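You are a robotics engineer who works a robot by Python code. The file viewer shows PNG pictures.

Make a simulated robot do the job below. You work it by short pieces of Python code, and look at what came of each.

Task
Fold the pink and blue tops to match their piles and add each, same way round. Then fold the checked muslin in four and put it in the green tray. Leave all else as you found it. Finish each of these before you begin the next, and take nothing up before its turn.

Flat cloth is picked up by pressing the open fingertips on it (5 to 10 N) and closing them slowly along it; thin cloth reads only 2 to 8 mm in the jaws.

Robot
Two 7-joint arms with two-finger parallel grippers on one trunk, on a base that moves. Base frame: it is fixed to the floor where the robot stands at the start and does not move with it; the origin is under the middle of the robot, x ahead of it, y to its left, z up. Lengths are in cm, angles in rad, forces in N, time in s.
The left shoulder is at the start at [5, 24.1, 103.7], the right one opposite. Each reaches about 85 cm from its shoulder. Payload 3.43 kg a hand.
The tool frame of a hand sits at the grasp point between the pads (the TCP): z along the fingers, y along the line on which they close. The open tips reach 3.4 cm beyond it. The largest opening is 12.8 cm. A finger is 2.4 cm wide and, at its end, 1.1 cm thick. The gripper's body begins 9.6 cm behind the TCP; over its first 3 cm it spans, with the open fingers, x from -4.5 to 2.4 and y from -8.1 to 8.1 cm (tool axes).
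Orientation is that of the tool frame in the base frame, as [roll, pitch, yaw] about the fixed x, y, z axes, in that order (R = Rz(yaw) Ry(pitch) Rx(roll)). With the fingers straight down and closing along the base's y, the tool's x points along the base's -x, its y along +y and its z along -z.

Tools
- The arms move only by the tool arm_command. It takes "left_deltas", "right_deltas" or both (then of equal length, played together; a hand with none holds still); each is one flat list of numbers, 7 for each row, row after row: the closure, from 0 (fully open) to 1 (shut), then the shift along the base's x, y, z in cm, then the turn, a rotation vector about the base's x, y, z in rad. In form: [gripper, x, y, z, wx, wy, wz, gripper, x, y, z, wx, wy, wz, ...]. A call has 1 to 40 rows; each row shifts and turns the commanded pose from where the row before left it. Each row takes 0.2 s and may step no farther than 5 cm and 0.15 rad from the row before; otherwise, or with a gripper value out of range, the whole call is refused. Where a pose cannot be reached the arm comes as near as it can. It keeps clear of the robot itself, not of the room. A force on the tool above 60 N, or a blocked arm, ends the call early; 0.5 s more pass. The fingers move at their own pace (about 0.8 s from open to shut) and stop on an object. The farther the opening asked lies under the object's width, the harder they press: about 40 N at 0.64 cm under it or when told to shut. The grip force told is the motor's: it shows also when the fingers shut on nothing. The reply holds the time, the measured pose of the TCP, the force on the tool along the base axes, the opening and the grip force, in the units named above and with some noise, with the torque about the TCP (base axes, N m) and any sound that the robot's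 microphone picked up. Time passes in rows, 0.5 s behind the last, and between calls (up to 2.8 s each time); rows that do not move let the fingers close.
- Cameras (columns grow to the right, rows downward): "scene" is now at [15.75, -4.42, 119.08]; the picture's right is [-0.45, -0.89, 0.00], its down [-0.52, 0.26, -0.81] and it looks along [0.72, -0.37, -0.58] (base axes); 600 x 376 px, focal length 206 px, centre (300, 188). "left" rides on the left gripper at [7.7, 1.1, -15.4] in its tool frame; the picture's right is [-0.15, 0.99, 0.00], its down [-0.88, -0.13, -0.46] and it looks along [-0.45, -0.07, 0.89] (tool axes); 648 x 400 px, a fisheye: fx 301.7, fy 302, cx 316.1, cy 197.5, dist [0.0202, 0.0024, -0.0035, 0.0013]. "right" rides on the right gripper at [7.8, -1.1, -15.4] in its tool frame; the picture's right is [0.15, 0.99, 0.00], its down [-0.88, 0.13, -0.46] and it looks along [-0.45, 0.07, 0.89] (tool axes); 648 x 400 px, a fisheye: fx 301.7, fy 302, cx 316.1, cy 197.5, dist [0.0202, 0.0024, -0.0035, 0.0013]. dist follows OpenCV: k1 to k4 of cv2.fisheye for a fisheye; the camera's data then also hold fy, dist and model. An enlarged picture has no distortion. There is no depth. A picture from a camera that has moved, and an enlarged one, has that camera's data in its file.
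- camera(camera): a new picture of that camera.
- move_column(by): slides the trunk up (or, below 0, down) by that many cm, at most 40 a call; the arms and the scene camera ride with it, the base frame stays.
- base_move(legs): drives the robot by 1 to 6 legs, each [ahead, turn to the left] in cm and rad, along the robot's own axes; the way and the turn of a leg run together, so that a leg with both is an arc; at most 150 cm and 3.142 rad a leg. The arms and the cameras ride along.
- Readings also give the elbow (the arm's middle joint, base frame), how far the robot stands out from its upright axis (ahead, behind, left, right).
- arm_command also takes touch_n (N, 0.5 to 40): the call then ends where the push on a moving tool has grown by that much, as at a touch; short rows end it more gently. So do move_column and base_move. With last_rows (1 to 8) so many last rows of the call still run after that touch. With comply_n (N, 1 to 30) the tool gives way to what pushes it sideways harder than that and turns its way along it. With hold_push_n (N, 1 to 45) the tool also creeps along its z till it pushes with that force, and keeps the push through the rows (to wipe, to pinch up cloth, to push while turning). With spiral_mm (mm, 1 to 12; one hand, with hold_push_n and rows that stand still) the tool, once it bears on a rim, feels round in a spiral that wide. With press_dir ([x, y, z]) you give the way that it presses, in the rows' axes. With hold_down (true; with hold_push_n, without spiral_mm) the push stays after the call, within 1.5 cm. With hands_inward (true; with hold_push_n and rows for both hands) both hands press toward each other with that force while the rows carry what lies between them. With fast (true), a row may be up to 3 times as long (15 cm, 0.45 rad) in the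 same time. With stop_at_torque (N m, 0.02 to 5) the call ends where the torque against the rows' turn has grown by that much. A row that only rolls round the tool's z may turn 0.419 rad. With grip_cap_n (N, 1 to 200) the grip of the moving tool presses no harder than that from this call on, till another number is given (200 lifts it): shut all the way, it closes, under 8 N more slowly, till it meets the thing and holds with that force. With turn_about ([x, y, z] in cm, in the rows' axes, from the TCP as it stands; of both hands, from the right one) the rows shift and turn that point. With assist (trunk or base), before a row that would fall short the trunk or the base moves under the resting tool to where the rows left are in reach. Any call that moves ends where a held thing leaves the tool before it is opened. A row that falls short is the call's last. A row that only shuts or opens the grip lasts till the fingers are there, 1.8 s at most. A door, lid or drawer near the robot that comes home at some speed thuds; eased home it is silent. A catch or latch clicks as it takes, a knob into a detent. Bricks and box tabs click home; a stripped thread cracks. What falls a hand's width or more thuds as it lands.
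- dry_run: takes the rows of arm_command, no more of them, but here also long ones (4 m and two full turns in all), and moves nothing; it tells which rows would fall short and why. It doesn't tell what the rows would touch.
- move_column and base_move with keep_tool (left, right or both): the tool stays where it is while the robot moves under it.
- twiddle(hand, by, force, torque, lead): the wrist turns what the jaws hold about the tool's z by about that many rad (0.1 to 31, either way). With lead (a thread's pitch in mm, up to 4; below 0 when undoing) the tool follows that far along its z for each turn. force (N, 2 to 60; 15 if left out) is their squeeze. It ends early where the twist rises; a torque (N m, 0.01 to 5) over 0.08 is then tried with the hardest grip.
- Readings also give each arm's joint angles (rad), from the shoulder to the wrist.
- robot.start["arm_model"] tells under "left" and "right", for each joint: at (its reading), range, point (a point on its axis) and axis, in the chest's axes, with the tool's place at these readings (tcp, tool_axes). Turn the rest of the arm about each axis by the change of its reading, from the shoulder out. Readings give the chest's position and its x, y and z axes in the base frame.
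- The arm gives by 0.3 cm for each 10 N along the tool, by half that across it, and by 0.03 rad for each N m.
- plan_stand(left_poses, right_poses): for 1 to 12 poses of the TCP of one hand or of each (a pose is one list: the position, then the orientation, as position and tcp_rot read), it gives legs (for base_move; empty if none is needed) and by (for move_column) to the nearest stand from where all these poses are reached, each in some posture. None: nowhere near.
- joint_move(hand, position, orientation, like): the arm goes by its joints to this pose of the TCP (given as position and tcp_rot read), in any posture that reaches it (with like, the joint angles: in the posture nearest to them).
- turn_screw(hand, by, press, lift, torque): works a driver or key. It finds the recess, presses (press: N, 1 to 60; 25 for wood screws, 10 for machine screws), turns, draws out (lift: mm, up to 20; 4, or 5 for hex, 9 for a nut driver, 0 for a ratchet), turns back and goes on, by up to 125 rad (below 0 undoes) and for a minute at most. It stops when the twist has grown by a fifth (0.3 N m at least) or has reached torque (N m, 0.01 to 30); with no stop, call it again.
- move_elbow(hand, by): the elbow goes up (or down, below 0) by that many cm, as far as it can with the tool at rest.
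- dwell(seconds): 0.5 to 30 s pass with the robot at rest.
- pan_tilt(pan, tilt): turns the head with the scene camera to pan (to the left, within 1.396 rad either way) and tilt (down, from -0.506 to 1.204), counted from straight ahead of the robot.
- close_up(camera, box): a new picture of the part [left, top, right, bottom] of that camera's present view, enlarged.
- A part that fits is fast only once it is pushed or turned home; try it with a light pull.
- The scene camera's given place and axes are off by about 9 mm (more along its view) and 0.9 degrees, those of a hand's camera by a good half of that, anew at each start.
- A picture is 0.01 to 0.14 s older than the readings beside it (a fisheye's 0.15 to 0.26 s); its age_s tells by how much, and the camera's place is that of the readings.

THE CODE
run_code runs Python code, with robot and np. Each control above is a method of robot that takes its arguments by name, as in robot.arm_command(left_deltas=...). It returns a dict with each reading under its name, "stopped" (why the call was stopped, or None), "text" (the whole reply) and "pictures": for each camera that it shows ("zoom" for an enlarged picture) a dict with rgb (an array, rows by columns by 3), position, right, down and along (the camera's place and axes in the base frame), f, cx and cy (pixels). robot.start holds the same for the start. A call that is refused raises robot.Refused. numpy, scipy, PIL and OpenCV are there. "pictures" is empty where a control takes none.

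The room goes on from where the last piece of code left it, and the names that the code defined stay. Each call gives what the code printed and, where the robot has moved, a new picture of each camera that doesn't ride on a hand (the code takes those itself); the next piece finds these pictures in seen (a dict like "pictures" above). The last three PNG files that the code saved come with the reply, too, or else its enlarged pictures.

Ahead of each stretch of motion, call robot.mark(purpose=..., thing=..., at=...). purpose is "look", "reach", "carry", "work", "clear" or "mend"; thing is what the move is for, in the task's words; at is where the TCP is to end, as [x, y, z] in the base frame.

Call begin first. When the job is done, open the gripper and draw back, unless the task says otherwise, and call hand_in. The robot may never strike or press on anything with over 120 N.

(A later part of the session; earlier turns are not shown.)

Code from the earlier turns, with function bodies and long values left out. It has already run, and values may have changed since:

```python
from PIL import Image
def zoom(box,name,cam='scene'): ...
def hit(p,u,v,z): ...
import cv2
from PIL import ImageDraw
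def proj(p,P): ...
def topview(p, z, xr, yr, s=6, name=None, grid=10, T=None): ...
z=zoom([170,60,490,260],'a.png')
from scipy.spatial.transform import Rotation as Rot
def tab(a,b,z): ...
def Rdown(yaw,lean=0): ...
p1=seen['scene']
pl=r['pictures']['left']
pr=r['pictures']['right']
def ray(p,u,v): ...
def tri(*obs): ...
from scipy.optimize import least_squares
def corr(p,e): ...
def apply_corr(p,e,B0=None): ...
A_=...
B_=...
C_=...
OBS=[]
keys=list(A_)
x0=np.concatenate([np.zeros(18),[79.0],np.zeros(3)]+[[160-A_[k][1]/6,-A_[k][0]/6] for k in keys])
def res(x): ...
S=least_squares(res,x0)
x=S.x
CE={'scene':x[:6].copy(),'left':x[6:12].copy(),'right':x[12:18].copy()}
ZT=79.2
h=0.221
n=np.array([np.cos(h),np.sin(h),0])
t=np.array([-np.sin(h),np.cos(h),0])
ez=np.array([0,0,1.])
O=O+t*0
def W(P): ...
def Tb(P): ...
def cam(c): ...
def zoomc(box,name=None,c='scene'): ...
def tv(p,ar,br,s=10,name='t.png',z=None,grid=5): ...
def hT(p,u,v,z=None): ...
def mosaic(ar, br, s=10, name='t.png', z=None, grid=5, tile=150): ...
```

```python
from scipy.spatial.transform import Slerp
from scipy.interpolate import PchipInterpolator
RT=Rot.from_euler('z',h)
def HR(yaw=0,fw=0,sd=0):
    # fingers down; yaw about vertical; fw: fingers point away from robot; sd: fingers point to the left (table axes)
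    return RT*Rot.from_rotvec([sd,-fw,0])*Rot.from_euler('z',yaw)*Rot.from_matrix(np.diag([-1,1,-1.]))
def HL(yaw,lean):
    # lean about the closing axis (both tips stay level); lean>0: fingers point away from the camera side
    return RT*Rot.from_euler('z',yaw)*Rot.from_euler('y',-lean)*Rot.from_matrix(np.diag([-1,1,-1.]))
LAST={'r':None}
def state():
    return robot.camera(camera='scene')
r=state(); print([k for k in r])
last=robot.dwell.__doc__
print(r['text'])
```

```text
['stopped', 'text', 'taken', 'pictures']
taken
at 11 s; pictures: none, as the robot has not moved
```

```python
ST={'left_position':[81.96,-61.4,95.85],'left_tcp_rot':[3.142,0,-2.963],'right_position':[72.23,-96.92,100.6],'right_tcp_rot':[-3.142,0,-2.964],'left_finger_gap':12.8,'right_finger_gap':12.8}
GR={'left':12.8,'right':12.8}   # commanded openings
def pose(hd):
    R=Rot.from_euler('xyz',ST[hd+'_tcp_rot']); return np.array(ST[hd+'_position'],float),R
def tip(hd):
    p,R=pose(hd); q=Tb(p+3.4*R.apply([0,0,1])); q[2]-=ZT; return q
def tcp_of(q,R):
    return W([q[0],q[1],q[2]+ZT])-3.4*R.apply([0,0,1])
def clo(g): return float(np.clip(1-g/12.8,0,1))
def rep(r,full=False):
    ST.update({k:v for k,v in r.items() if k not in('pictures','text')})
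    if full: print(r['text']); return r
    s='t=%.1f stop=%s'%(r['time_s'],r['stopped'])
    for hd in('left','right'):
        s+='\n %s tip %s gap %.2f grip %.0f F %s'%(hd[0],tip(hd).round(1),r[hd+'_finger_gap'],r[hd+'_grasp_force'],r[hd+'_contact_force'])
    known=('time_s','left_','right_','trunk','robot x','stands','chest','head')
    ex=[l for l in r['text'].split('\n') if not l.startswith(known)]
    print(s,*(['\n ']+ex if ex else [])); return r
def dry(L=None,R=None,show=True):
    kw={}
    for hd,ws in(('left',L),('right',R)):
        if ws is None: continue
        p,Q=pose(hd); rows=[]
        for w in ws:
            p2=tcp_of(w[0],w[1]); rows+=[0.7]+list(p2-p)+list((w[1]*Q.inv()).as_rotvec()); p,Q=p2,w[1]
        kw[hd+'_deltas']=[float(v) for v in rows]
    r=robot.dry_run(**kw)
    if show: print(r['text'])
    return r
print(tip('left'),tip('right'))
yl=-np.pi/2+0.3; yr=np.pi/2-0.4
for lean in (0,0.3):
    r=dry([((30,10,12),HL(yl,lean)),((34,10,0),HL(yl,lean)),((36,7,34),HL(-np.pi/2,0)),((5,7,2),HL(-np.pi/2,0))],
      [((30,-9,12),HL(yr,lean)),((33,-9,0),HL(yr,lean)),((36,-12,34),HL(np.pi/2,0)),((5,-12,2),HL(np.pi/2,0))])
print([k for k in r])
```

```text
[ 16.097 -15.302  13.25 ] [ -1.182 -47.823  18.   ]
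left hand would fall short: row 1, 2, 3, 4 (row 1: joint 7 at its end (1 is at the shoulder); short by 9.5 cm and 0.419 rad; another posture of the arm reaches the last pose; with assist the robot looks for a place from which the rows are in reach)
right hand would fall short: row 1, 2, 3, 4 (row 1: joint 1, 2 at its end (1 is at the shoulder); short by 20.5 cm and 0.489 rad; another posture of the arm reaches the last pose; with assist the robot looks for a place from which the rows are in reach)
left hand would fall short: row 1, 2, 3, 4 (row 1: joint 7 at its end (1 is at the shoulder); short by 9.5 cm and 0.419 rad; another posture of the arm reaches the last pose; with assist the robot looks for a place from which the rows are in reach)
right hand would fall short: row 1, 2, 3, 4 (row 1: joint 1, 2 at its end (1 is at the shoulder); short by 14.0 cm and 0.349 rad; another posture of the arm reaches the last pose; with assist the robot looks for a place from which the rows are in reach)
['stopped', 'text', 'left hand would fall short', 'right hand would fall short', 'pictures']
at 11 s; pictures: scene
```

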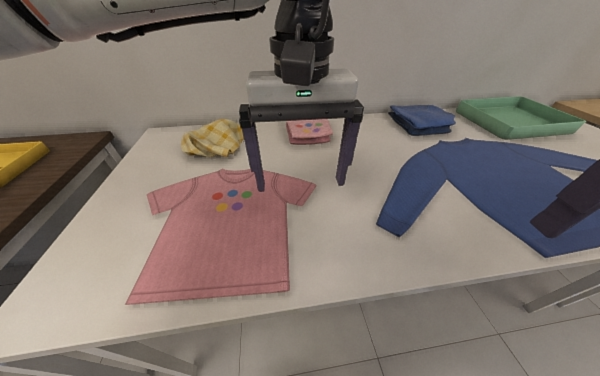

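```python
AM=robot.start['arm_model']
def rod(a,q):
    K=np.array([[0,-a[2],a[1]],[a[2],0,-a[0]],[-a[1],a[0],0]]); return np.eye(3)+np.sin(q)*K+(1-np.cos(q))*K@K
MD={}
for hd in AM:
    m=AM[hd]; ax=np.array(m['axis']); ax/=np.linalg.norm(ax,axis=1)[:,None]
    MD[hd]=dict(at=np.array(m['at']),ax=ax,pt=np.array(m['point']),tcp=np.array(m['tcp']),R=Rot.from_matrix(np.array(m['tool_axes']).T).as_matrix(),rg=np.array(m['range']))
def fk(hd,q):
    m=MD[hd]; R=np.eye(3); p=np.zeros(3); pts=[];axs=[]
    for i in range(7):
        pts.append(R@m['pt'][i]+p); axs.append(R@m['ax'][i])
        Ri=rod(m['ax'][i],q[i]-m['at'][i]); p=p+R@(m['pt'][i]-Ri@m['pt'][i]); R=R@Ri
    return R@m['tcp']+p,R@m['R'],np.array(pts),np.array(axs)
def ik(hd,P,Rm,q0,it=60,mid=0.02):
    m=MD[hd]; q=np.array(q0,float); lo,hi=m['rg'].T; c=(lo+hi)/2; w=(hi-lo)/2
    for k in range(it):
        p,R,pts,axs=fk(hd,q)
        e=np.concatenate([(P-p)/20,Rot.from_matrix(Rm@R.T).as_rotvec()])
        J=np.concatenate([np.cross(axs,p-pts).T/20,axs.T])
        Ji=J.T@np.linalg.inv(J@J.T+0.002*np.eye(6))
        dq=Ji@e
        if k<it-12 and mid: dq+=(np.eye(7)-np.linalg.pinv(J)@J)@(-mid*8*((q-c)/w)**5)
        dq*=min(1,0.4/max(np.abs(dq).max(),1e-9)); q=np.clip(q+dq,lo+0.02,hi-0.02)
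    p,R,pts,axs=fk(hd,q)
    return q,np.linalg.norm(P-p),Rot.from_matrix(Rm@R.T).magnitude(),pts
def chest(stand):
    a,b,yaw,zc=stand; return W([a,b,zc]),Rot.from_euler('z',h+yaw)
def ikT(hd,q_tip,R,stand,q0,**k):
    C,Rc=chest(stand); return ik(hd,Rc.inv().apply(tcp_of(q_tip,R)-C),(Rc.inv()*R).as_matrix(),q0,**k)
print(fk('right',[0.368,2.063,0.103,2.101,-0.913,1.73,-2.625])[0])
Q0={'left':[1.3,0.6,-1.2,1.4,-1.0,1.4,-1.0],'right':[1.3,0.6,1.2,1.4,1.0,1.4,1.0]}
# mirror convention
ql=np.array(Q0['left']); pL=fk('left',ql)
import itertools
best=[]
for s in itertools.product([1,-1],repeat=5):
    q=ql*np.array([1,1,s[0],1,s[1],s[2],s[3]]); pR=fk('right',q)
    best.append((np.linalg.norm(pR[0]*[1,-1,1]-pL[0])+np.abs(pR[1][:,0]*[1,-1,1]-pL[1][:,0]).sum(),s[:4]))
print(sorted(best)[:3]); print(pL[0],pL[1])
stand=(-25,-8.4,0,112)
for P in [(34,10,0),(20,7,10),(5,7,1),(36,7,34),(36,-10,0),(10,-10,0)]:
    print(P)
    for yaw in (-np.pi/2,0,np.pi/2,np.pi):
        b=None
        for q0 in (Q0['left'],[1.3,0.6,-1.2,1.4,-1.0,1.4,1.5],[1.3,0.6,-1.2,1.4,-1.0,1.4,-2.5]):
            q,ep,er,pts=ikT('left',P,HL(yaw,0),stand,q0)
            if b is None or ep+20*er<b[0]-0.01: b=(ep+20*er,q,pts[3])
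        print('  %.2f'%yaw,round(b[0],2),b[1].round(2),b[2].round(0))
```

```text
[ 27.9   -38.189  -3.082]
[(np.float64(0.01970043313219899), (1, 1, 1, 1)), (np.float64(0.01970043313219899), (1, 1, 1, 1)), (np.float64(2.86700871371194), (1, 1, 1, -1))]
[ 47.486   4.449 -16.685] [[-0.032 -0.959 -0.282]
 [-0.646  0.235 -0.727]
 [ 0.763  0.159 -0.627]]
(34, 10, 0)
  -1.57 0.0 [ 1.52  0.41 -1.68  1.06 -1.55  1.43  2.22] [34. 35. -2.]
  0.00 0.0 [ 1.51  0.42 -1.67  1.06 -1.56  1.44 -2.49] [34. 35. -2.]
  1.57 0.0 [ 1.52  0.42 -1.67  1.06 -1.55  1.44 -0.92] [34. 35. -2.]
  3.14 0.0 [ 1.52  0.41 -1.68  1.06 -1.55  1.43  0.65] [34. 35. -2.]
(20, 7, 10)
  -1.57 0.0 [ 1.87  0.65 -1.82  1.8  -1.35  1.45  2.68] [30. 41.  7.]
  0.00 0.0 [ 1.79  0.66 -1.71  1.8  -1.41  1.53 -2.02] [30. 42.  5.]
  1.57 0.0 [ 1.81  0.66 -1.74  1.8  -1.39  1.51 -0.45] [30. 41.  6.]
  3.14 0.0 [ 1.81  0.66 -1.74  1.8  -1.39  1.51  1.12] [30. 41.  6.]
(5, 7, 1)
  -1.57 2.02 [ 1.17  0.8  -1.35  2.36 -1.82  1.71  2.98] [26. 45. -9.]
  0.00 0.0 [ 1.53  0.81 -1.73  2.36 -1.72  1.46 -1.58] [28. 45. -1.]
  1.57 0.0 [ 1.54  0.81 -1.74  2.36 -1.72  1.45 -0.01] [28. 45. -1.]
  3.14 0.0 [ 1.54  0.81 -1.73  2.36 -1.72  1.46  1.56] [28. 45. -1.]
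(36, 7, 34)
  -1.57 3.0 [ 2.07  0.08 -1.65  0.45 -1.31  1.95  1.97] [32. 25. 15.]
  0.00 2.23 [ 2.05 -0.11 -1.65  0.06 -1.4   1.99 -2.95] [32. 19. 14.]
  1.57 2.25 [ 2.05 -0.11 -1.69  0.06 -1.36  1.99 -1.38] [32. 19. 14.]
  3.14 2.24 [ 2.05 -0.11 -1.67  0.05 -1.37  1.99  0.19] [32. 19. 14.]
(36, -10, 0)
  -1.57 0.86 [ 1.47 -0.3  -1.58  0.27 -1.62  1.47  2.14] [34. 13. -3.]
  0.00 0.87 [ 1.47 -0.3  -1.57  0.27 -1.63  1.47 -2.57] [34. 13. -3.]
  1.57 1.52 [ 1.47 -0.38 -1.57  0.05 -1.61  1.47 -1.13] [33. 11. -3.]
  3.14 1.52 [ 1.47 -0.38 -1.59  0.05 -1.6   1.47  0.44] [33. 11. -3.]
(10, -10, 0)
  -1.57 1.25 [ 1.62  0.18 -1.81  1.85 -1.58  1.34 -2.98] [36. 28.  1.]
  0.00 0.0 [ 1.59  0.18 -1.78  1.85 -1.61  1.37 -1.47] [36. 28.  0.]
  1.57 0.0 [ 1.6   0.18 -1.79  1.85 -1.6   1.36  0.1 ] [36. 28.  1.]
  3.14 0.0 [ 1.59  0.18 -1.78  1.85 -1.61  1.37  1.67] [36. 28.  0.]
at 11 s; pictures: none, as the robot has not moved
```

```python
def chk(hd,ws,stand,q0=None):
    q=np.array(Q0['left'] if q0 is None else q0,float)
    for w in ws:
        q,ep,er,pts=ikT(hd,w[0],w[1],stand,q)
        C,Rc=chest(stand); el=Tb(C+Rc.apply(pts[3])); wr=Tb(C+Rc.apply(pts[5]))
        print(hd[0],np.round(w[0],1),'err %.1f %.2f'%(ep,er),q.round(2),'el',el.round(0),'wr',wr.round(0))
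    return q
stand=(-23.8,-8.4,0,115.7)
P2=np.pi/2
chk('left',[((6.5,14,10),HL(P2,-0.2)),((6.5,14,0),HL(P2,-0.2)),((5,10,20),HL(P2,-0.2)),((3,7.5,36),HL(P2,-0.2)),((20,7.5,22),HL(P2,-0.2)),((35,7.5,1),HL(P2,-0.2))],stand)
chk('right',[((5,-9,10),HL(-P2,-0.2)),((5,-9,0),HL(-P2,-0.2)),((5,-13,20),HL(-P2,-0.2)),((3,-15.5,36),HL(-P2,-0.2)),((20,-15.5,22),HL(-P2,-0.2)),((35,-15.5,1),HL(-P2,-0.2))],stand)
print(HL(P2,-0.2).apply([0,0,1])@np.stack([n,t,ez],1))
```

```text
l [ 6.5 14.  10. ] err 0.0 0.00 [ 1.4   1.31 -1.39  2.41 -1.5   1.44 -0.48] el [ -9.  45. 114.] wr [  6.  19. 116.]
l [ 6.5 14.   0. ] err 0.0 0.00 [ 1.07  1.27 -1.43  2.34 -1.82  1.25 -0.51] el [ -9.  45. 111.] wr [  6.  19. 106.]
l [ 5 10 20] err 0.0 0.00 [ 1.82  1.15 -1.41  2.4  -1.16  1.56 -0.27] el [ -5.  43. 120.] wr [  5.  15. 126.]
l [ 3.   7.5 36. ] err 0.0 0.00 [ 2.3   0.93 -1.4   2.09 -0.73  1.75 -0.2 ] el [ -4.  39. 129.] wr [  3.  13. 142.]
l [20.   7.5 22. ] err 0.0 0.00 [ 1.93  0.82 -1.65  1.82 -1.18  1.52 -0.56] el [  2.  37. 123.] wr [ 20.  13. 128.]
l [35.   7.5  1. ] err 0.0 0.00 [ 1.42  0.47 -1.6   1.06 -1.47  1.31 -1.01] el [  9.  28. 111.] wr [ 35.  13. 107.]
r [ 5 -9 10] err 0.0 0.00 [ 1.67  0.44 -1.66  2.25 -1.58  1.29  0.24] el [ 10. -44. 118.] wr [  5. -14. 116.]
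r [ 5 -9  0] err 0.0 0.00 [ 1.38  0.43 -1.77  2.19 -1.92  1.26  0.23] el [ 10. -44. 110.] wr [  5. -14. 106.]
r [  5 -13  20] err 0.0 0.00 [ 1.93  0.6  -1.53  2.27 -1.21  1.37  0.1 ] el [  6. -48. 125.] wr [  5. -18. 126.]
r [  3.  -15.5  36. ] err 0.0 0.00 [ 2.29  0.64 -1.39  2.02 -0.76  1.62 -0.04] el [  1. -50. 133.] wr [  3. -21. 142.]
r [ 20.  -15.5  22. ] err 0.0 0.00 [ 1.93  0.57 -1.64  1.75 -1.18  1.45 -0.4 ] el [  7. -48. 125.] wr [ 20. -21. 128.]
r [ 35.  -15.5   1. ] err 0.0 0.00 [ 1.43  0.27 -1.62  0.97 -1.48  1.29 -0.89] el [ 11. -39. 111.] wr [ 35. -21. 107.]
[-0.    -0.199 -0.98 ]
at 11 s; pictures: none, as the robot has not moved
```

```python
def build(hd,ws,N=None):
    # ws: list of (tip, R, opening, rows); smooth path through the waypoints
    p0,R0=pose(hd); T=np.concatenate([[0],np.cumsum([w[3] for w in ws])]).astype(float)
    pts=np.array([tip(hd)]+[np.array(w[0],float) for w in ws]); Rs=Rot.concatenate([R0]+[w[1] for w in ws])
    gs=[GR[hd]]+[w[2] for w in ws]
    f=PchipInterpolator(T,pts,axis=0); sl=Slerp(T,Rs); rows=[]; p,Q=p0,R0
    for k in range(1,int(T[-1])+1):
        R=sl(k); p2=tcp_of(f(k),R); g=np.interp(k,T,gs)
        rows.append([clo(g)]+list(p2-p)+list((R*Q.inv()).as_rotvec())); p,Q=p2,R
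    return np.array(rows),gs[-1]
def mk(L,R):
    kw={};g={}
    for hd,ws in(('left',L),('right',R)):
        if ws is None: continue
        rows,g[hd]=build(hd,ws)
        ms=np.linalg.norm(rows[:,1:4],axis=1).max(); mr=np.linalg.norm(rows[:,4:],axis=1).max()
        if ms>4.95 or mr>0.149: raise ValueError('%s step %.2f %.3f'%(hd,ms,mr))
        kw[hd+'_deltas']=[float(v) for v in rows.ravel()]
    return kw,g
def go(L=None,R=None,check=True,only=False,**opt):
    kw,g=mk(L,R)
    if check:
        d=robot.dry_run(**kw)
        if 'fall short: row' in d['text'] or only:
            print('DRY:',d['text'])
            if only: return None
            raise RuntimeError('falls short')
    r=robot.arm_command(**kw,**opt); GR.update(g); return rep(r)
def mark(p,thing,q): robot.mark(purpose=p,thing=thing,at=[float(v) for v in W([q[0],q[1],q[2]+ZT+3.4]).round(1)])
mark('reach','pink top',(6.5,14,8))
rep(robot.move_column(by=12))
rep(robot.base_move(legs=[[3.5,0.043]]))
def stand_now():
    c=Tb(ST['chest position']); return (c[0],c[1],ST['robot x, y, heading'][2]-h,c[2])
print(stand_now())
go(L=[((6.5,14,9),HL(P2,-0.2),3.2,14)])
R=HL(-P2,-0.2); q,_,_,_=ikT('right',(5,-9,9),R,stand_now(),[1.67,0.44,-1.66,2.25,-1.58,1.29,0.24])
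mark('reach','pink top',(5,-9,9))
rep(robot.joint_move(hand='right',position=[float(v) for v in tcp_of((5,-9,9),R)],orientation=[float(v) for v in R.as_euler('xyz')],like=[float(v) for v in q]),True)
```

```text
t=13.2 stop=None
 l tip [ 16.1 -15.3  25.2] gap 12.80 grip 0 F [0.5, -0.3, -0.2]
 r tip [ -1.2 -47.8  30. ] gap 12.80 grip 0 F [0.5, -2.1, 0.0]
t=14.6 stop=None
 l tip [ 19.8 -13.5  25.2] gap 12.80 grip 0 F [0.3, -0.7, -0.1]
 r tip [  4.  -46.8  30. ] gap 12.80 grip 0 F [0.8, -2.0, 0.7]
(np.float64(-23.931208018793104), np.float64(-8.57264736013634), -0.0030000000000000027, np.float64(115.66))
t=17.9 stop=None
 l tip [ 6.4 13.9  9. ] gap 3.17 grip 0 F [-0.2, -0.1, -0.8]
 r tip [  4.  -46.8  30. ] gap 12.80 grip 0 F [0.1, -1.2, 0.2] 
  left joints allow a turn about the tool's z of: [2.443, -3.491]
time_s: 21.7
left_position: [66.0, -34.35, 91.52]
left_tcp_rot: [3.138, -0.199, -1.351]
left_contact_force: [-0.1, -0.3, 0.9]
left_ft_torque: [0.2, -0.01, 0.09]
left_finger_gap: 3.17
left_grasp_force: 0.1
left_joint angles: [1.878, 1.293, -1.955, 2.403, -1.48, 1.276, -0.497]
left_elbow: [44.4, -8.2, 118.2]
right_position: [69.94, -58.32, 91.52]
right_tcp_rot: [3.142, -0.201, 1.791]
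right_contact_force: [0.2, -1.7, -0.7]
right_ft_torque: [0.31, 0.02, 0.12]
right_finger_gap: 12.8
right_grasp_force: 0.1
right_joint angles: [1.635, 0.431, -1.674, 2.239, -1.62, 1.279, 0.244]
right_elbow: [82.3, -90.6, 117.5]
trunk travel left (down, up): [-32.8, 7.3]
robot x, y, heading: [41.08, -63.79, 0.218]
stands out: [39.0, 28.0, 60.0, 41.0]
chest position: [41.42, -63.63, 115.85]
chest axes: [[0.9758, 0.2186, 0.0002], [-0.2186, 0.9758, 0.0002], [-0.0002, -0.0003, 1.0]]
head pan, tilt: [-0.098, 0.75]
at 22 s; pictures: scene
```

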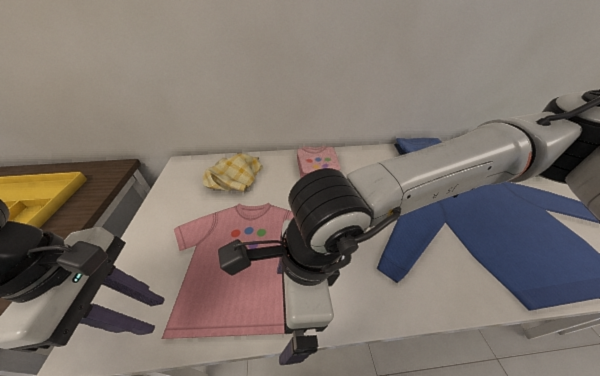

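```python
cl=cam('left'); cr=cam('right')
A=tv(cl,(-5,45),(-25,25),10,'a.png'); B=tv(cr,(-5,45),(-25,25),10,'b.png')
def side(names,out):
    ims=[Image.open(f) for f in names]; I=Image.new('RGB',(sum(i.width for i in ims),max(i.height for i in ims)))
    x=0
    for i in ims: I.paste(i,(x,0)); x+=i.width
    I.save(out)
side(['a.png','b.png'],'a.png')
Image.fromarray(np.hstack([cl['rgb'],cr['rgb']])).save('b.png')
zp2=zoomc([285,138,355,182],'c.png')
```

```text
at 22 s; pictures: a.png, b.png, c.png
```

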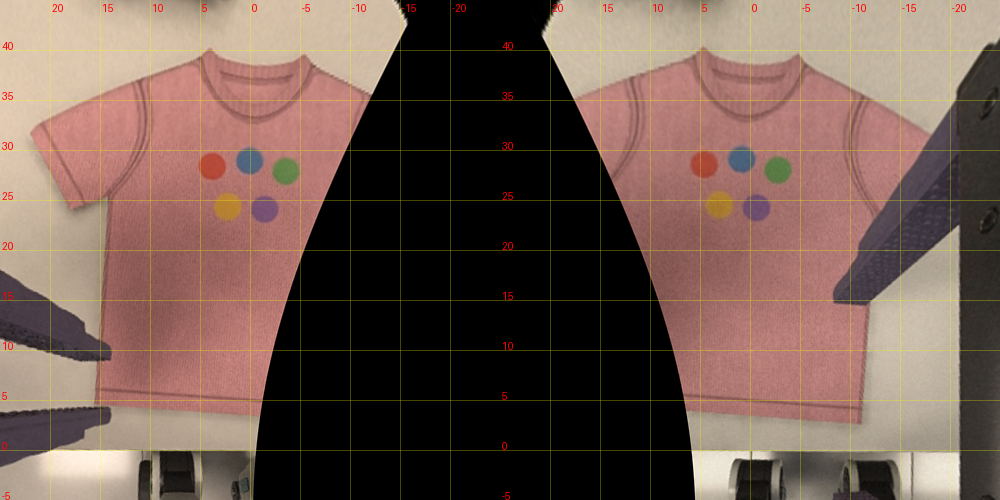

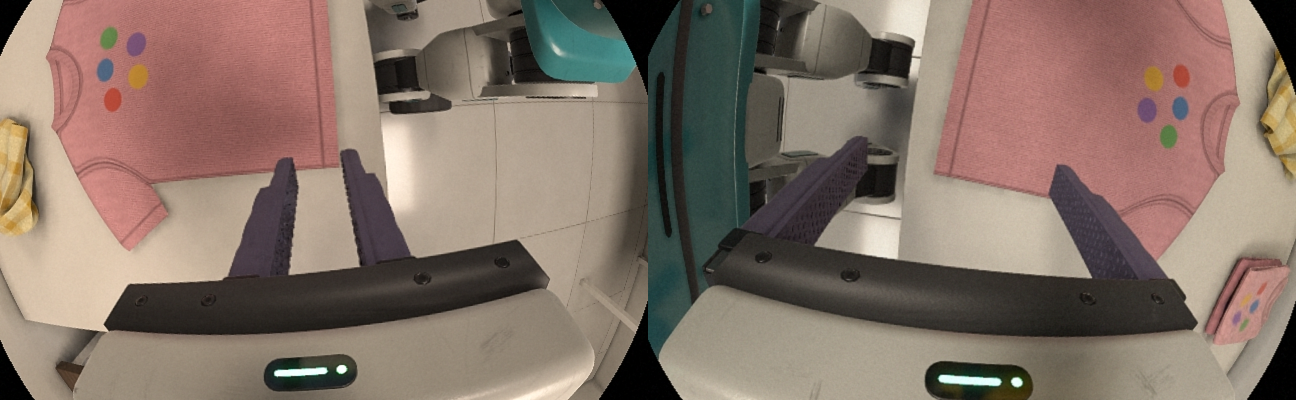

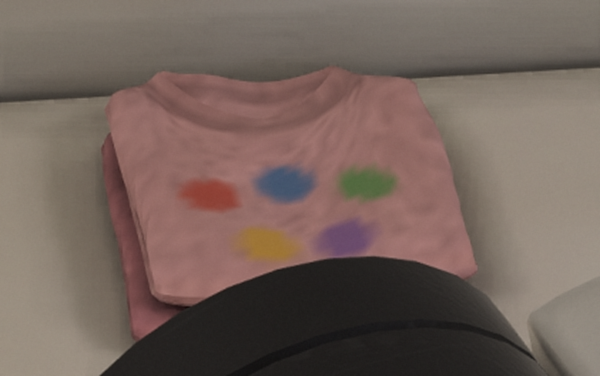

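```python
mark('reach','pink top',(6.6,13.6,0))
RL=HL(P2-0.065,-0.2); RR=HL(-P2-0.065,-0.2)
go(L=[((6.6,13.6,1.0),RL,3.4,6)],R=[((5.0,-9.0,2.5),RR,3.4,4),((5.0,-9.0,1.0),RR,3.4,2)])
def still(hds,gs):
    return {hd+'_deltas':[float(v) for g in gs for v in [clo(g),0,0,0,0,0,0]] for hd in hds}
r=rep(robot.arm_command(**still(['left','right'],[3.4]*6),hold_push_n=7,press_dir=[0,0,-1]),True)
print(tip('left'),tip('right'))
```

```text
t=23.9 stop=None
 l tip [ 6.6 13.7  1.2] gap 3.10 grip 0 F [-0.3, 0.0, 6.1]
 r tip [ 5.  -9.   1.3] gap 3.40 grip 0 F [-0.6, -1.7, 5.4] 
  left joints allow a turn about the tool's z of: [2.443, -3.491] right joints allow a turn about the tool's z of: [2.793, -3.491]
time_s: 25.6
left_position: [66.26, -34.58, 83.73]
left_tcp_rot: [-3.135, -0.197, -1.417]
left_contact_force: [-0.2, 0.5, 7.7]
left_mean force: [0.15, 0.24, 6.63]
left_ft_torque: [0.1, 0.22, -0.01]
left_finger_gap: 3.4
left_grasp_force: 0.1
left_joint angles: [1.71, 1.218, -2.094, 2.339, -1.717, 1.082, -0.529]
left_elbow: [46.8, -8.5, 116.5]
right_position: [69.84, -58.3, 83.78]
right_tcp_rot: [-3.14, -0.199, 1.728]
right_contact_force: [0.1, -2.5, 6.3]
right_mean force: [0.09, -2.59, 6.71]
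right_ft_torque: [0.35, 0.1, -0.02]
right_finger_gap: 3.37
right_grasp_force: 0.0
right_joint angles: [1.482, 0.408, -1.819, 2.196, -1.869, 1.203, 0.328]
right_elbow: [82.2, -90.0, 112.7]
left joints allow a turn about the tool's z of: [2.443, -3.491]
right joints allow a turn about the tool's z of: [2.793, -3.491]
trunk travel left (down, up): [-32.8, 7.3]
robot x, y, heading: [41.08, -63.79, 0.218]
stands out: [40.0, 28.0, 59.0, 41.0]
chest position: [41.37, -63.64, 115.81]
chest axes: [[0.9758, 0.2187, 0.0008], [-0.2187, 0.9758, 0.0003], [-0.0007, -0.0004, 1.0]]
head pan, tilt: [-0.098, 0.75]
[ 6.636 13.643  1.196] [ 4.989 -8.948  1.247]
at 26 s; pictures: scene
```

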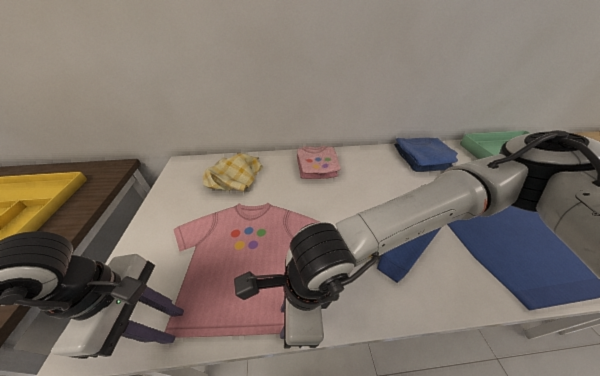

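```python
ZT=80.0
def hands(name='h.png'):
    cl=cam('left'); cr=cam('right'); Image.fromarray(np.hstack([cl['rgb'],cr['rgb']])).save(name); return cl,cr
def tips_zoom(name,box=(236,100,396,220)):
    a=robot.close_up(camera='left',box=list(box))['pictures']['zoom']['rgb']; b=robot.close_up(camera='right',box=list(box))['pictures']['zoom']['rgb']
    Image.fromarray(np.hstack([a,b])).save(name)
tips_zoom('a.png')
mark('work','pink top',(6.6,13.6,0))
r=rep(robot.arm_command(**still(['left','right'],[2.9,2.4,1.9,1.4,0.9,0.4,0,0]),hold_push_n=7,press_dir=[0,0,-1]))
GR.update(left=0,right=0)
tips_zoom('b.png'); hands('c.png');
```

```text
t=33.4 stop=stopped in row 6 (right hand): the held thing left the tool; the commanded pose is now the measured one
 l tip [ 6.6 13.6  0.5] gap 0.43 grip 12 F [-0.1, -0.5, 0.5]
 r tip [ 5.  -9.   0.5] gap 0.40 grip 4 F [0.2, -1.1, 0.8] 
  left joints allow a turn about the tool's z of: [2.443, -3.491] right joints allow a turn about the tool's z of: [3.142, -3.491] stopped in row 6 (right hand): the held thing left the tool; the commanded pose is now the measured one
at 33 s; pictures: scene, a.png, b.png, c.png
```

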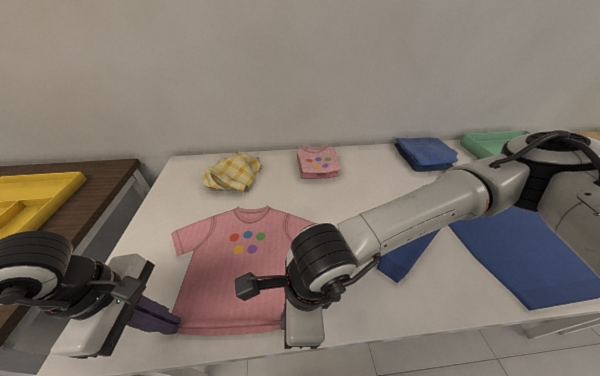

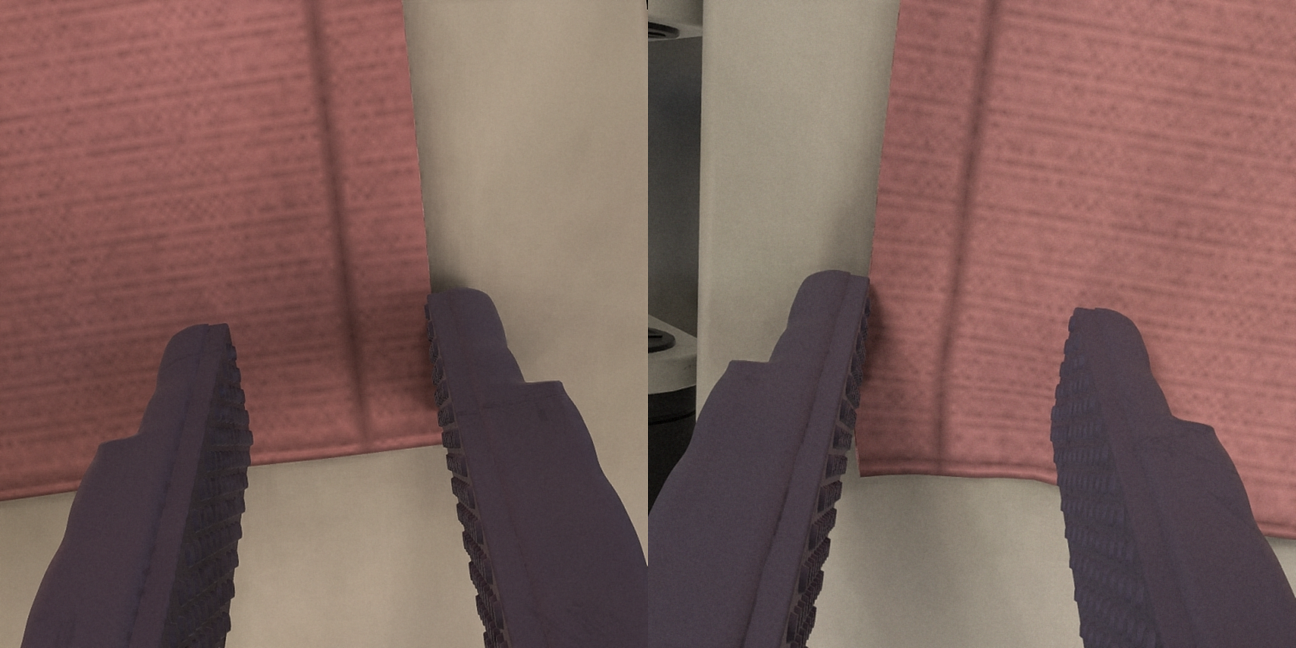

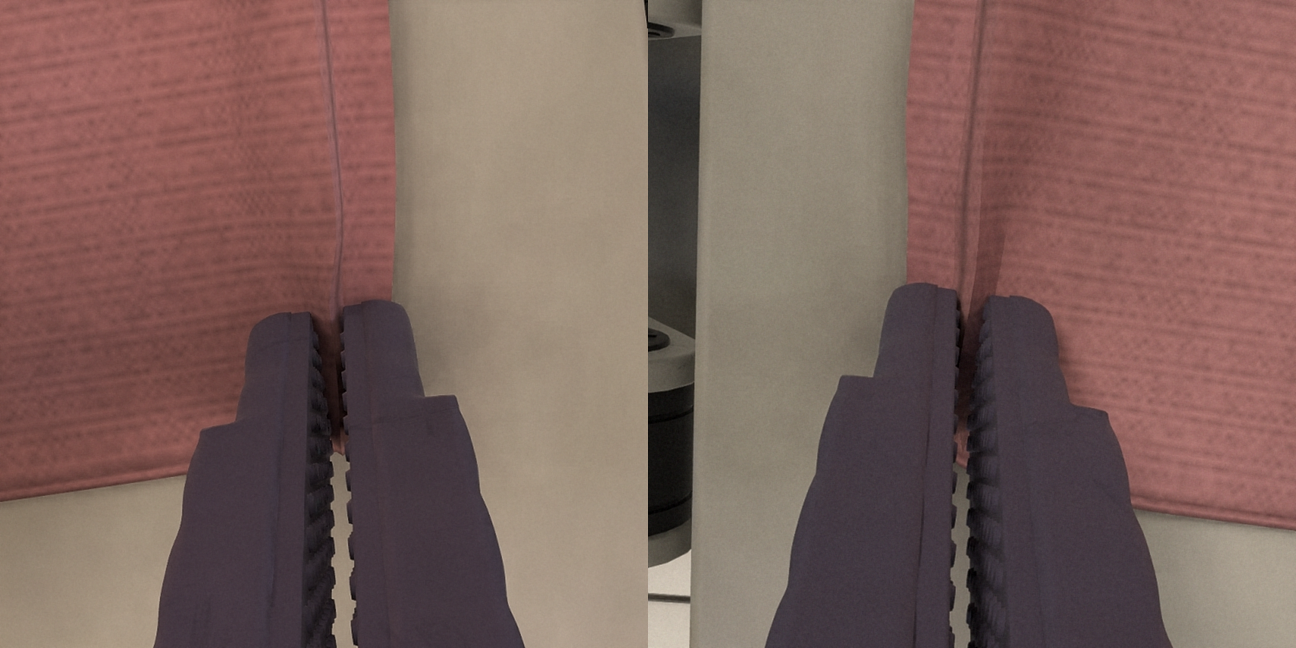

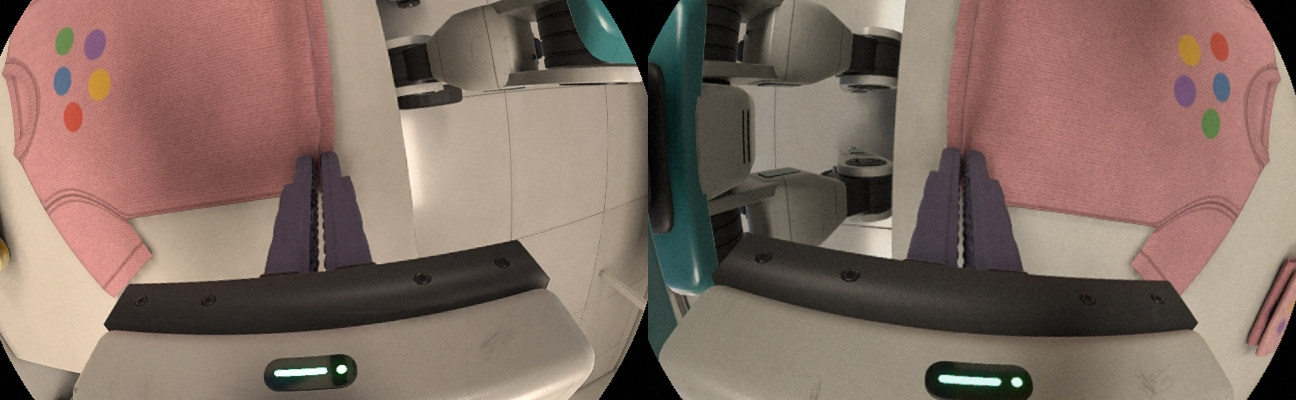

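```python
mark('work','pink top',(6,11,10))
go(L=[(tip('left'),RL,0,3),((6.3,12.5,5),RL,0,5),((6,11,11),HL(P2-0.04,-0.2),0,4)],R=[(tip('right'),RR,0,3),((4.9,-10.1,5),RR,0,5),((5,-11.7,11),HL(-P2-0.04,-0.2),0,4)])
hands('c.png');
```

```text
t=36.3 stop=None
 l tip [ 6.  11.  10.9] gap 0.43 grip 12 F [0.7, -1.2, -0.6]
 r tip [  5.  -11.7  10.9] gap 0.40 grip 5 F [-0.4, -0.7, 0.0] 
  left joints allow a turn about the tool's z of: [2.618, -3.316] right joints allow a turn about the tool's z of: [2.793, -3.142]
at 36 s; pictures: scene, c.png
```

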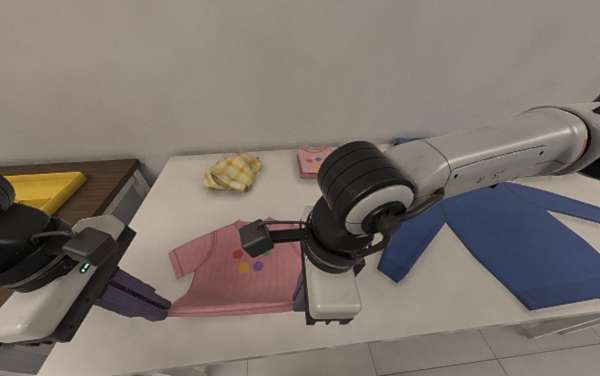

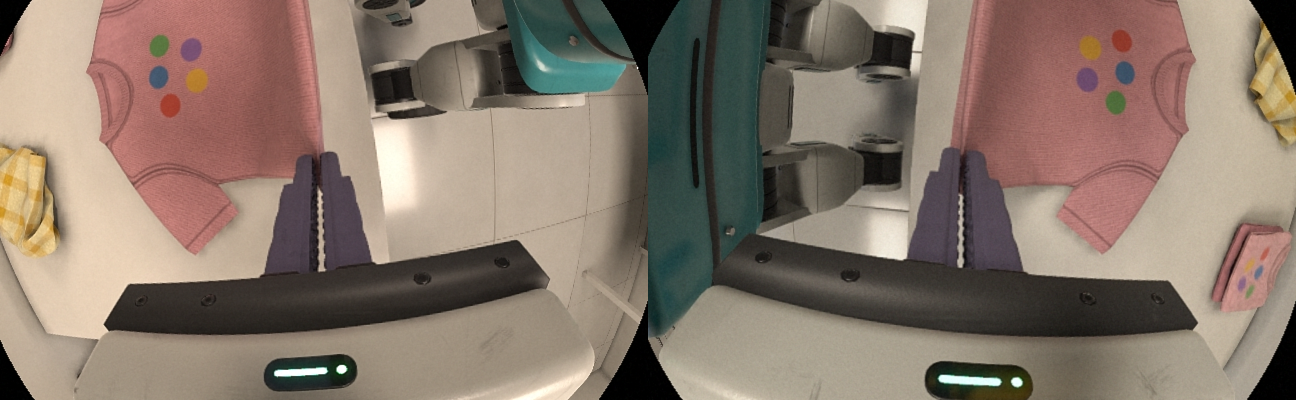

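```python
mark('work','pink top',(3,7.3,36))
RL=HL(P2,-0.2); RR=HL(-P2,-0.2)
go(L=[((4,8.5,24),RL,0,7),((3,7.35,35.5),RL,0,8)],R=[((3.8,-14.2,24),RR,0,7),((3,-15.35,35.5),RR,0,8)])
hands('c.png');
```

```text
t=40.0 stop=None
 l tip [ 3.1  7.3 35.5] gap 0.43 grip 12 F [-0.9, -0.4, -0.1]
 r tip [  3.  -15.3  35.5] gap 0.40 grip 5 F [-1.0, -2.0, -2.4] 
  left joints allow a turn about the tool's z of: [2.967, -3.491] right joints allow a turn about the tool's z of: [3.491, -0.349]
at 41 s; pictures: scene, c.png
```

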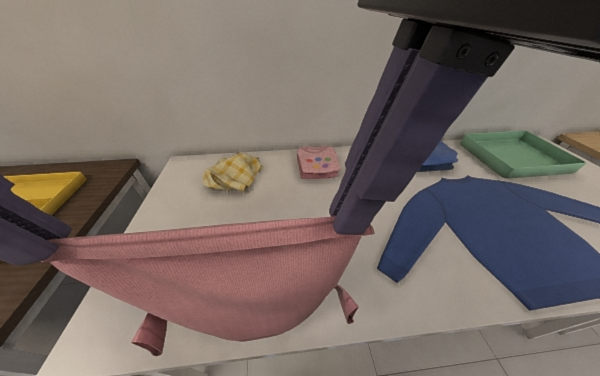

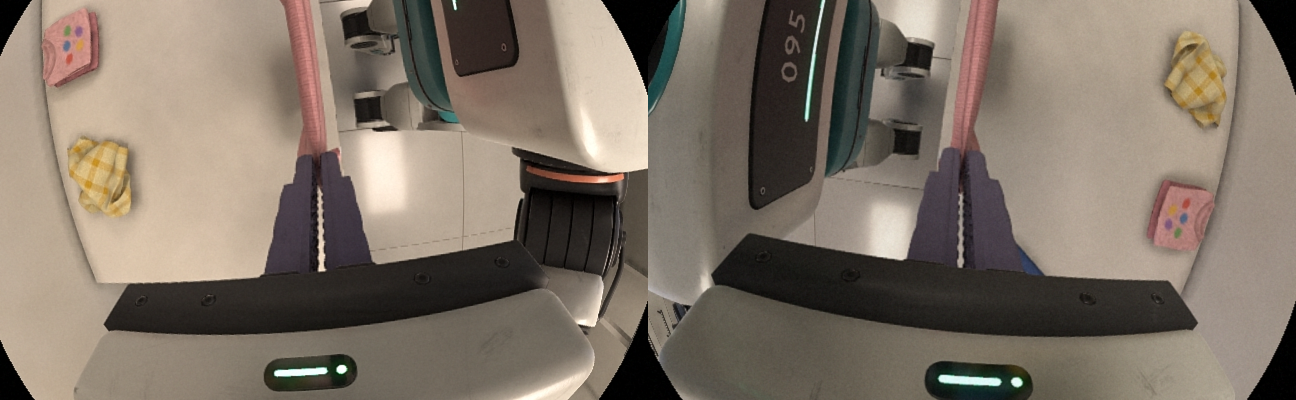

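```python
mark('work','pink top',(37.5,7.35,1))
path=[(5.2,33.3,3),(11,29,4),(20,21,6),(29,11.5,6),(35.5,4.5,5),(37.5,1.2,4)]
go(L=[((a,7.35,z_),RL,0,k) for a,z_,k in path],R=[((a,-15.35,z_),RR,0,k) for a,z_,k in path])
hands('c.png'); mosaic((-5,50),(-35,30),12,'a.png');
```

```text
t=48.1 stop=None
 l tip [37.4  7.4  1.2] gap 0.43 grip 12 F [-0.3, 0.2, 0.7]
 r tip [ 37.5 -15.4   1.3] gap 0.43 grip 5 F [-1.1, -1.3, 0.3] 
  left joints allow a turn about the tool's z of: [1.745, -4.363] right joints allow a turn about the tool's z of: [4.014, -1.92]
at 48 s; pictures: scene, c.png, a.png
```

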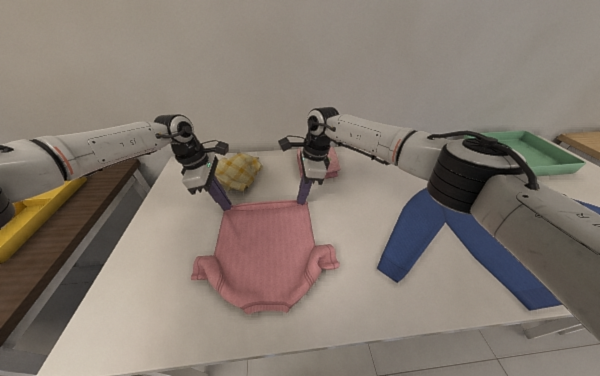

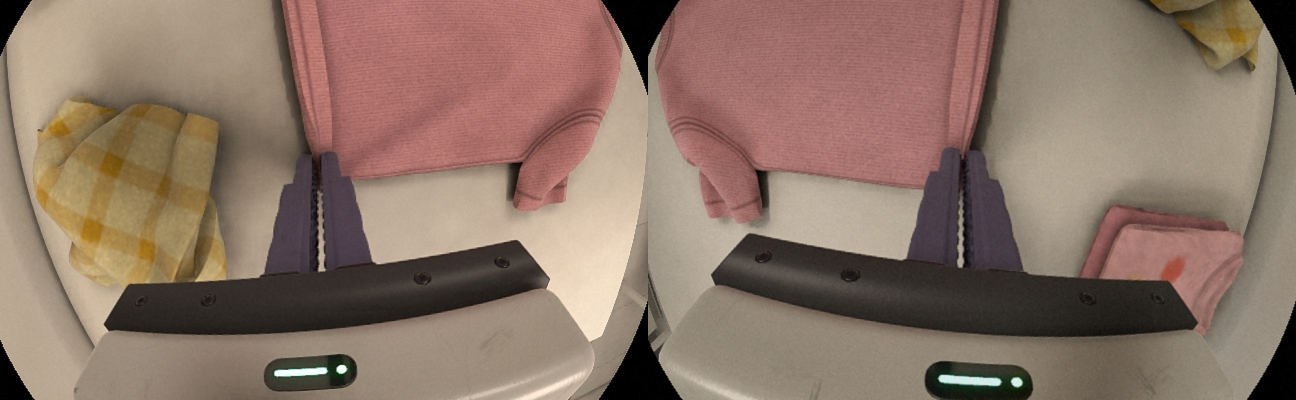

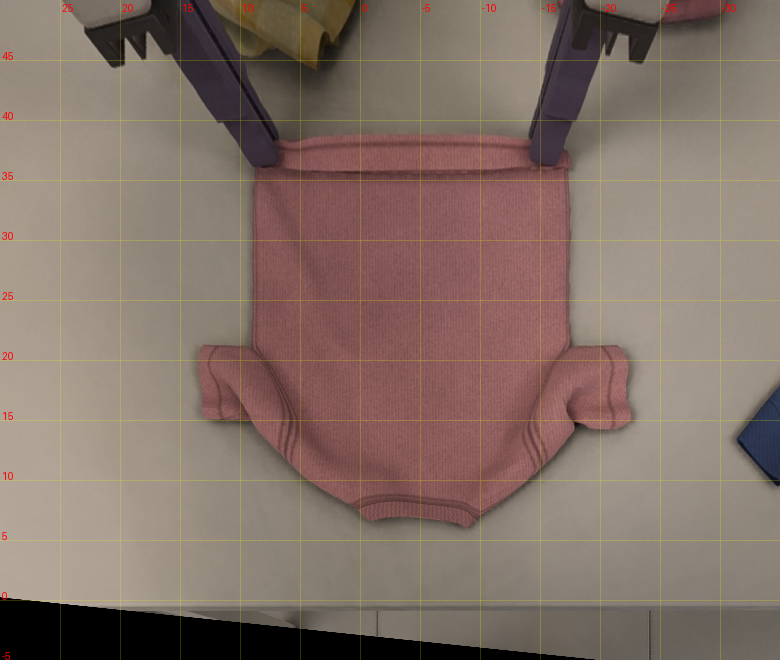

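```python
zoomc([180,235,290,320],'a.png'); zoomc([250,230,360,315],'b.png')
a=robot.close_up(camera='left',box=[470,60,640,230])['pictures']['zoom']['rgb']; b=robot.close_up(camera='right',box=[0,70,170,240])['pictures']['zoom']['rgb']
Image.fromarray(np.hstack([a,b])).save('c.png')
```

```text
at 48 s; pictures: a.png, b.png, c.png
```

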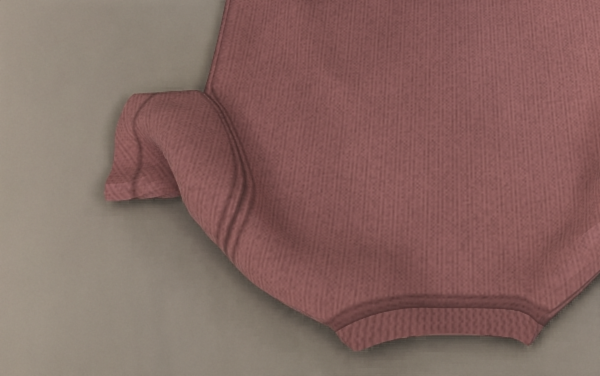

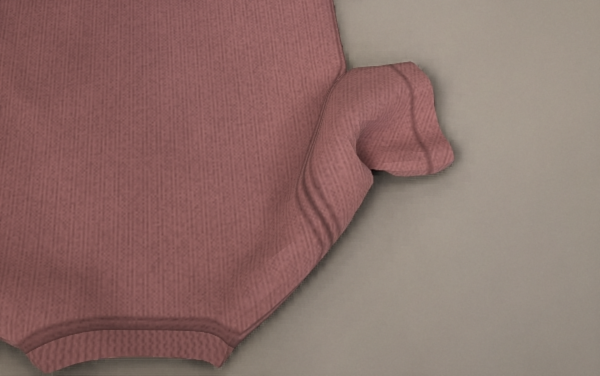

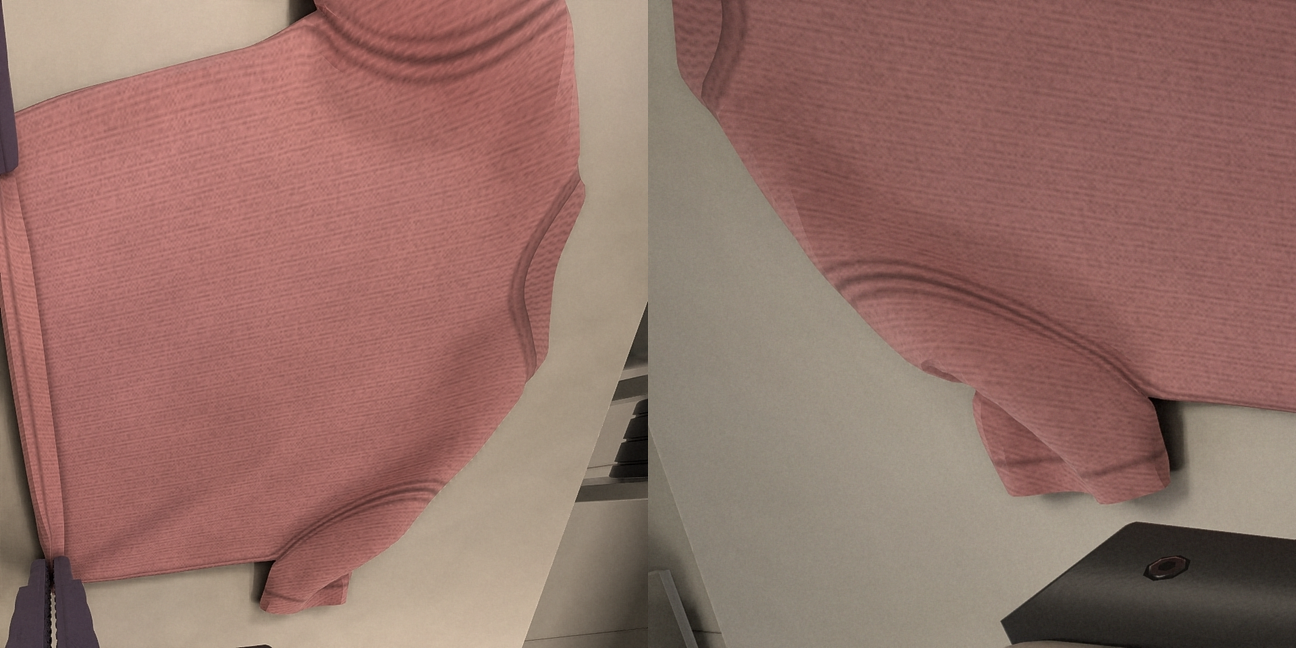

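```python
mark('clear','pink top',(40,7.4,6))
go(L=[((37.8,7.35,1.2),RL,2.6,3),((40.3,7.35,1.3),RL,2.6,3),((41,7.35,5),RL,2.6,3)],R=[((37.8,-15.35,1.2),RR,2.6,3),((40.3,-15.35,1.3),RR,2.6,3),((41,-15.35,5),RR,2.6,3)])
mark('mend','pink top',(16,12,7))
go(L=[((30,10,10),HL(0.9,-0.1),2.8,6),((16,12,7),HL(0,0),2.8,8)],R=[((30,-18,10),HL(-0.9,-0.1),2.8,6),((15.5,-21,7),HL(0,0),2.8,8)])
cl,cr=hands('c.png'); mosaic((-5,50),(-35,30),12,'a.png');
```

```text
DRY: right hand would fall short: row 8 (row 8: the arm is stretched; short by 0.7 cm and 0.0 rad; the last pose is in reach with the trunk moved by -5.0 cm; with assist the robot looks for a place from which the rows are in reach)
Traceback (most recent call last):
  File "code24", line 3, in <module>
    go(L=[((37.8,7.35,1.2),RL,2.6,3),((40.3,7.35,1.3),RL,2.6,3),((41,7.35,5),RL,2.6,3)],R=[((37.8,-15.35,1.2),RR,2.6,3),((40.3,-15.35,1.3),RR,2.6,3),((41,-15.35,5),RR,2.6,3)])
    ~~^^^^^^^^^^^^^^^^^^^^^^^^^^^^^^^^^^^^^^^^^^^^^^^^^^^^^^^^^^^^^^^^^^^^^^^^^^^^^^^^^^^^^^^^^^^^^^^^^^^^^^^^^^^^^^^^^^^^^^^^^^^^^^^^^^^^^^^^^^^^^^^^^^^^^^^^^^^^^^^^^^^^^^^^^
  File "code16", line 28, in go
    raise RuntimeError('falls short')
RuntimeError: falls short
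at 48 s; pictures: scene
```

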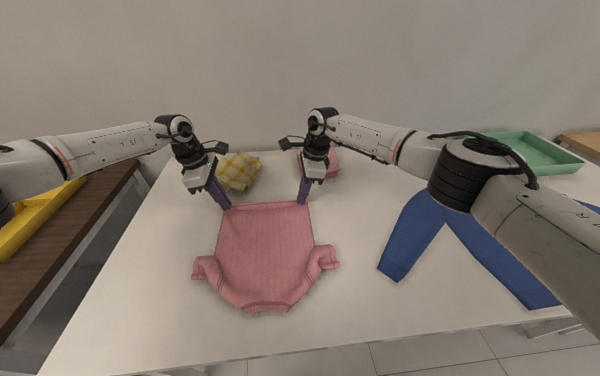

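```python
def FW(R,fw): return Rot.from_rotvec(-fw*t)*R
mark('clear','pink top',(40,7.4,5))
go(L=[((37.8,7.35,1.3),RL,2.6,3),((40.3,7.35,1.5),FW(RL,0.12),2.6,3),((40.6,7.35,5),FW(RL,0.2),2.6,3)],R=[((37.8,-15.35,1.3),RR,2.6,3),((40.3,-15.35,1.5),FW(RR,0.12),2.6,3),((40.6,-15.35,5),FW(RR,0.2),2.6,3)])
mark('mend','pink top',(16,12,7))
go(L=[((30,10,10),HL(0.9,-0.1),2.8,6),((16,12,7),HL(0,0),2.8,8)],R=[((30,-18,10),HL(-0.9,-0.1),2.8,6),((15.5,-21,7),HL(0,0),2.8,8)])
cl,cr=hands('c.png'); mosaic((-5,50),(-35,30),12,'a.png');
```

```text
t=50.4 stop=None
 l tip [40.6  7.3  5. ] gap 2.57 grip 0 F [-0.3, -0.8, -0.6]
 r tip [ 40.6 -15.4   4.9] gap 2.57 grip 0 F [-0.4, -1.5, -0.7] 
  left joints allow a turn about the tool's z of: [1.92, -4.189] right joints allow a turn about the tool's z of: [3.84, -2.094]
t=53.7 stop=None
 l tip [16.  12.1  7. ] gap 2.87 grip 0 F [-0.8, -0.9, -0.2]
 r tip [ 15.5 -21.    7.1] gap 2.87 grip 0 F [1.5, -1.9, 0.6] 
  left joints allow a turn about the tool's z of: [0.873, -5.061] right joints allow a turn about the tool's z of: [4.712, -1.047]
at 54 s; pictures: scene, c.png, a.png
```

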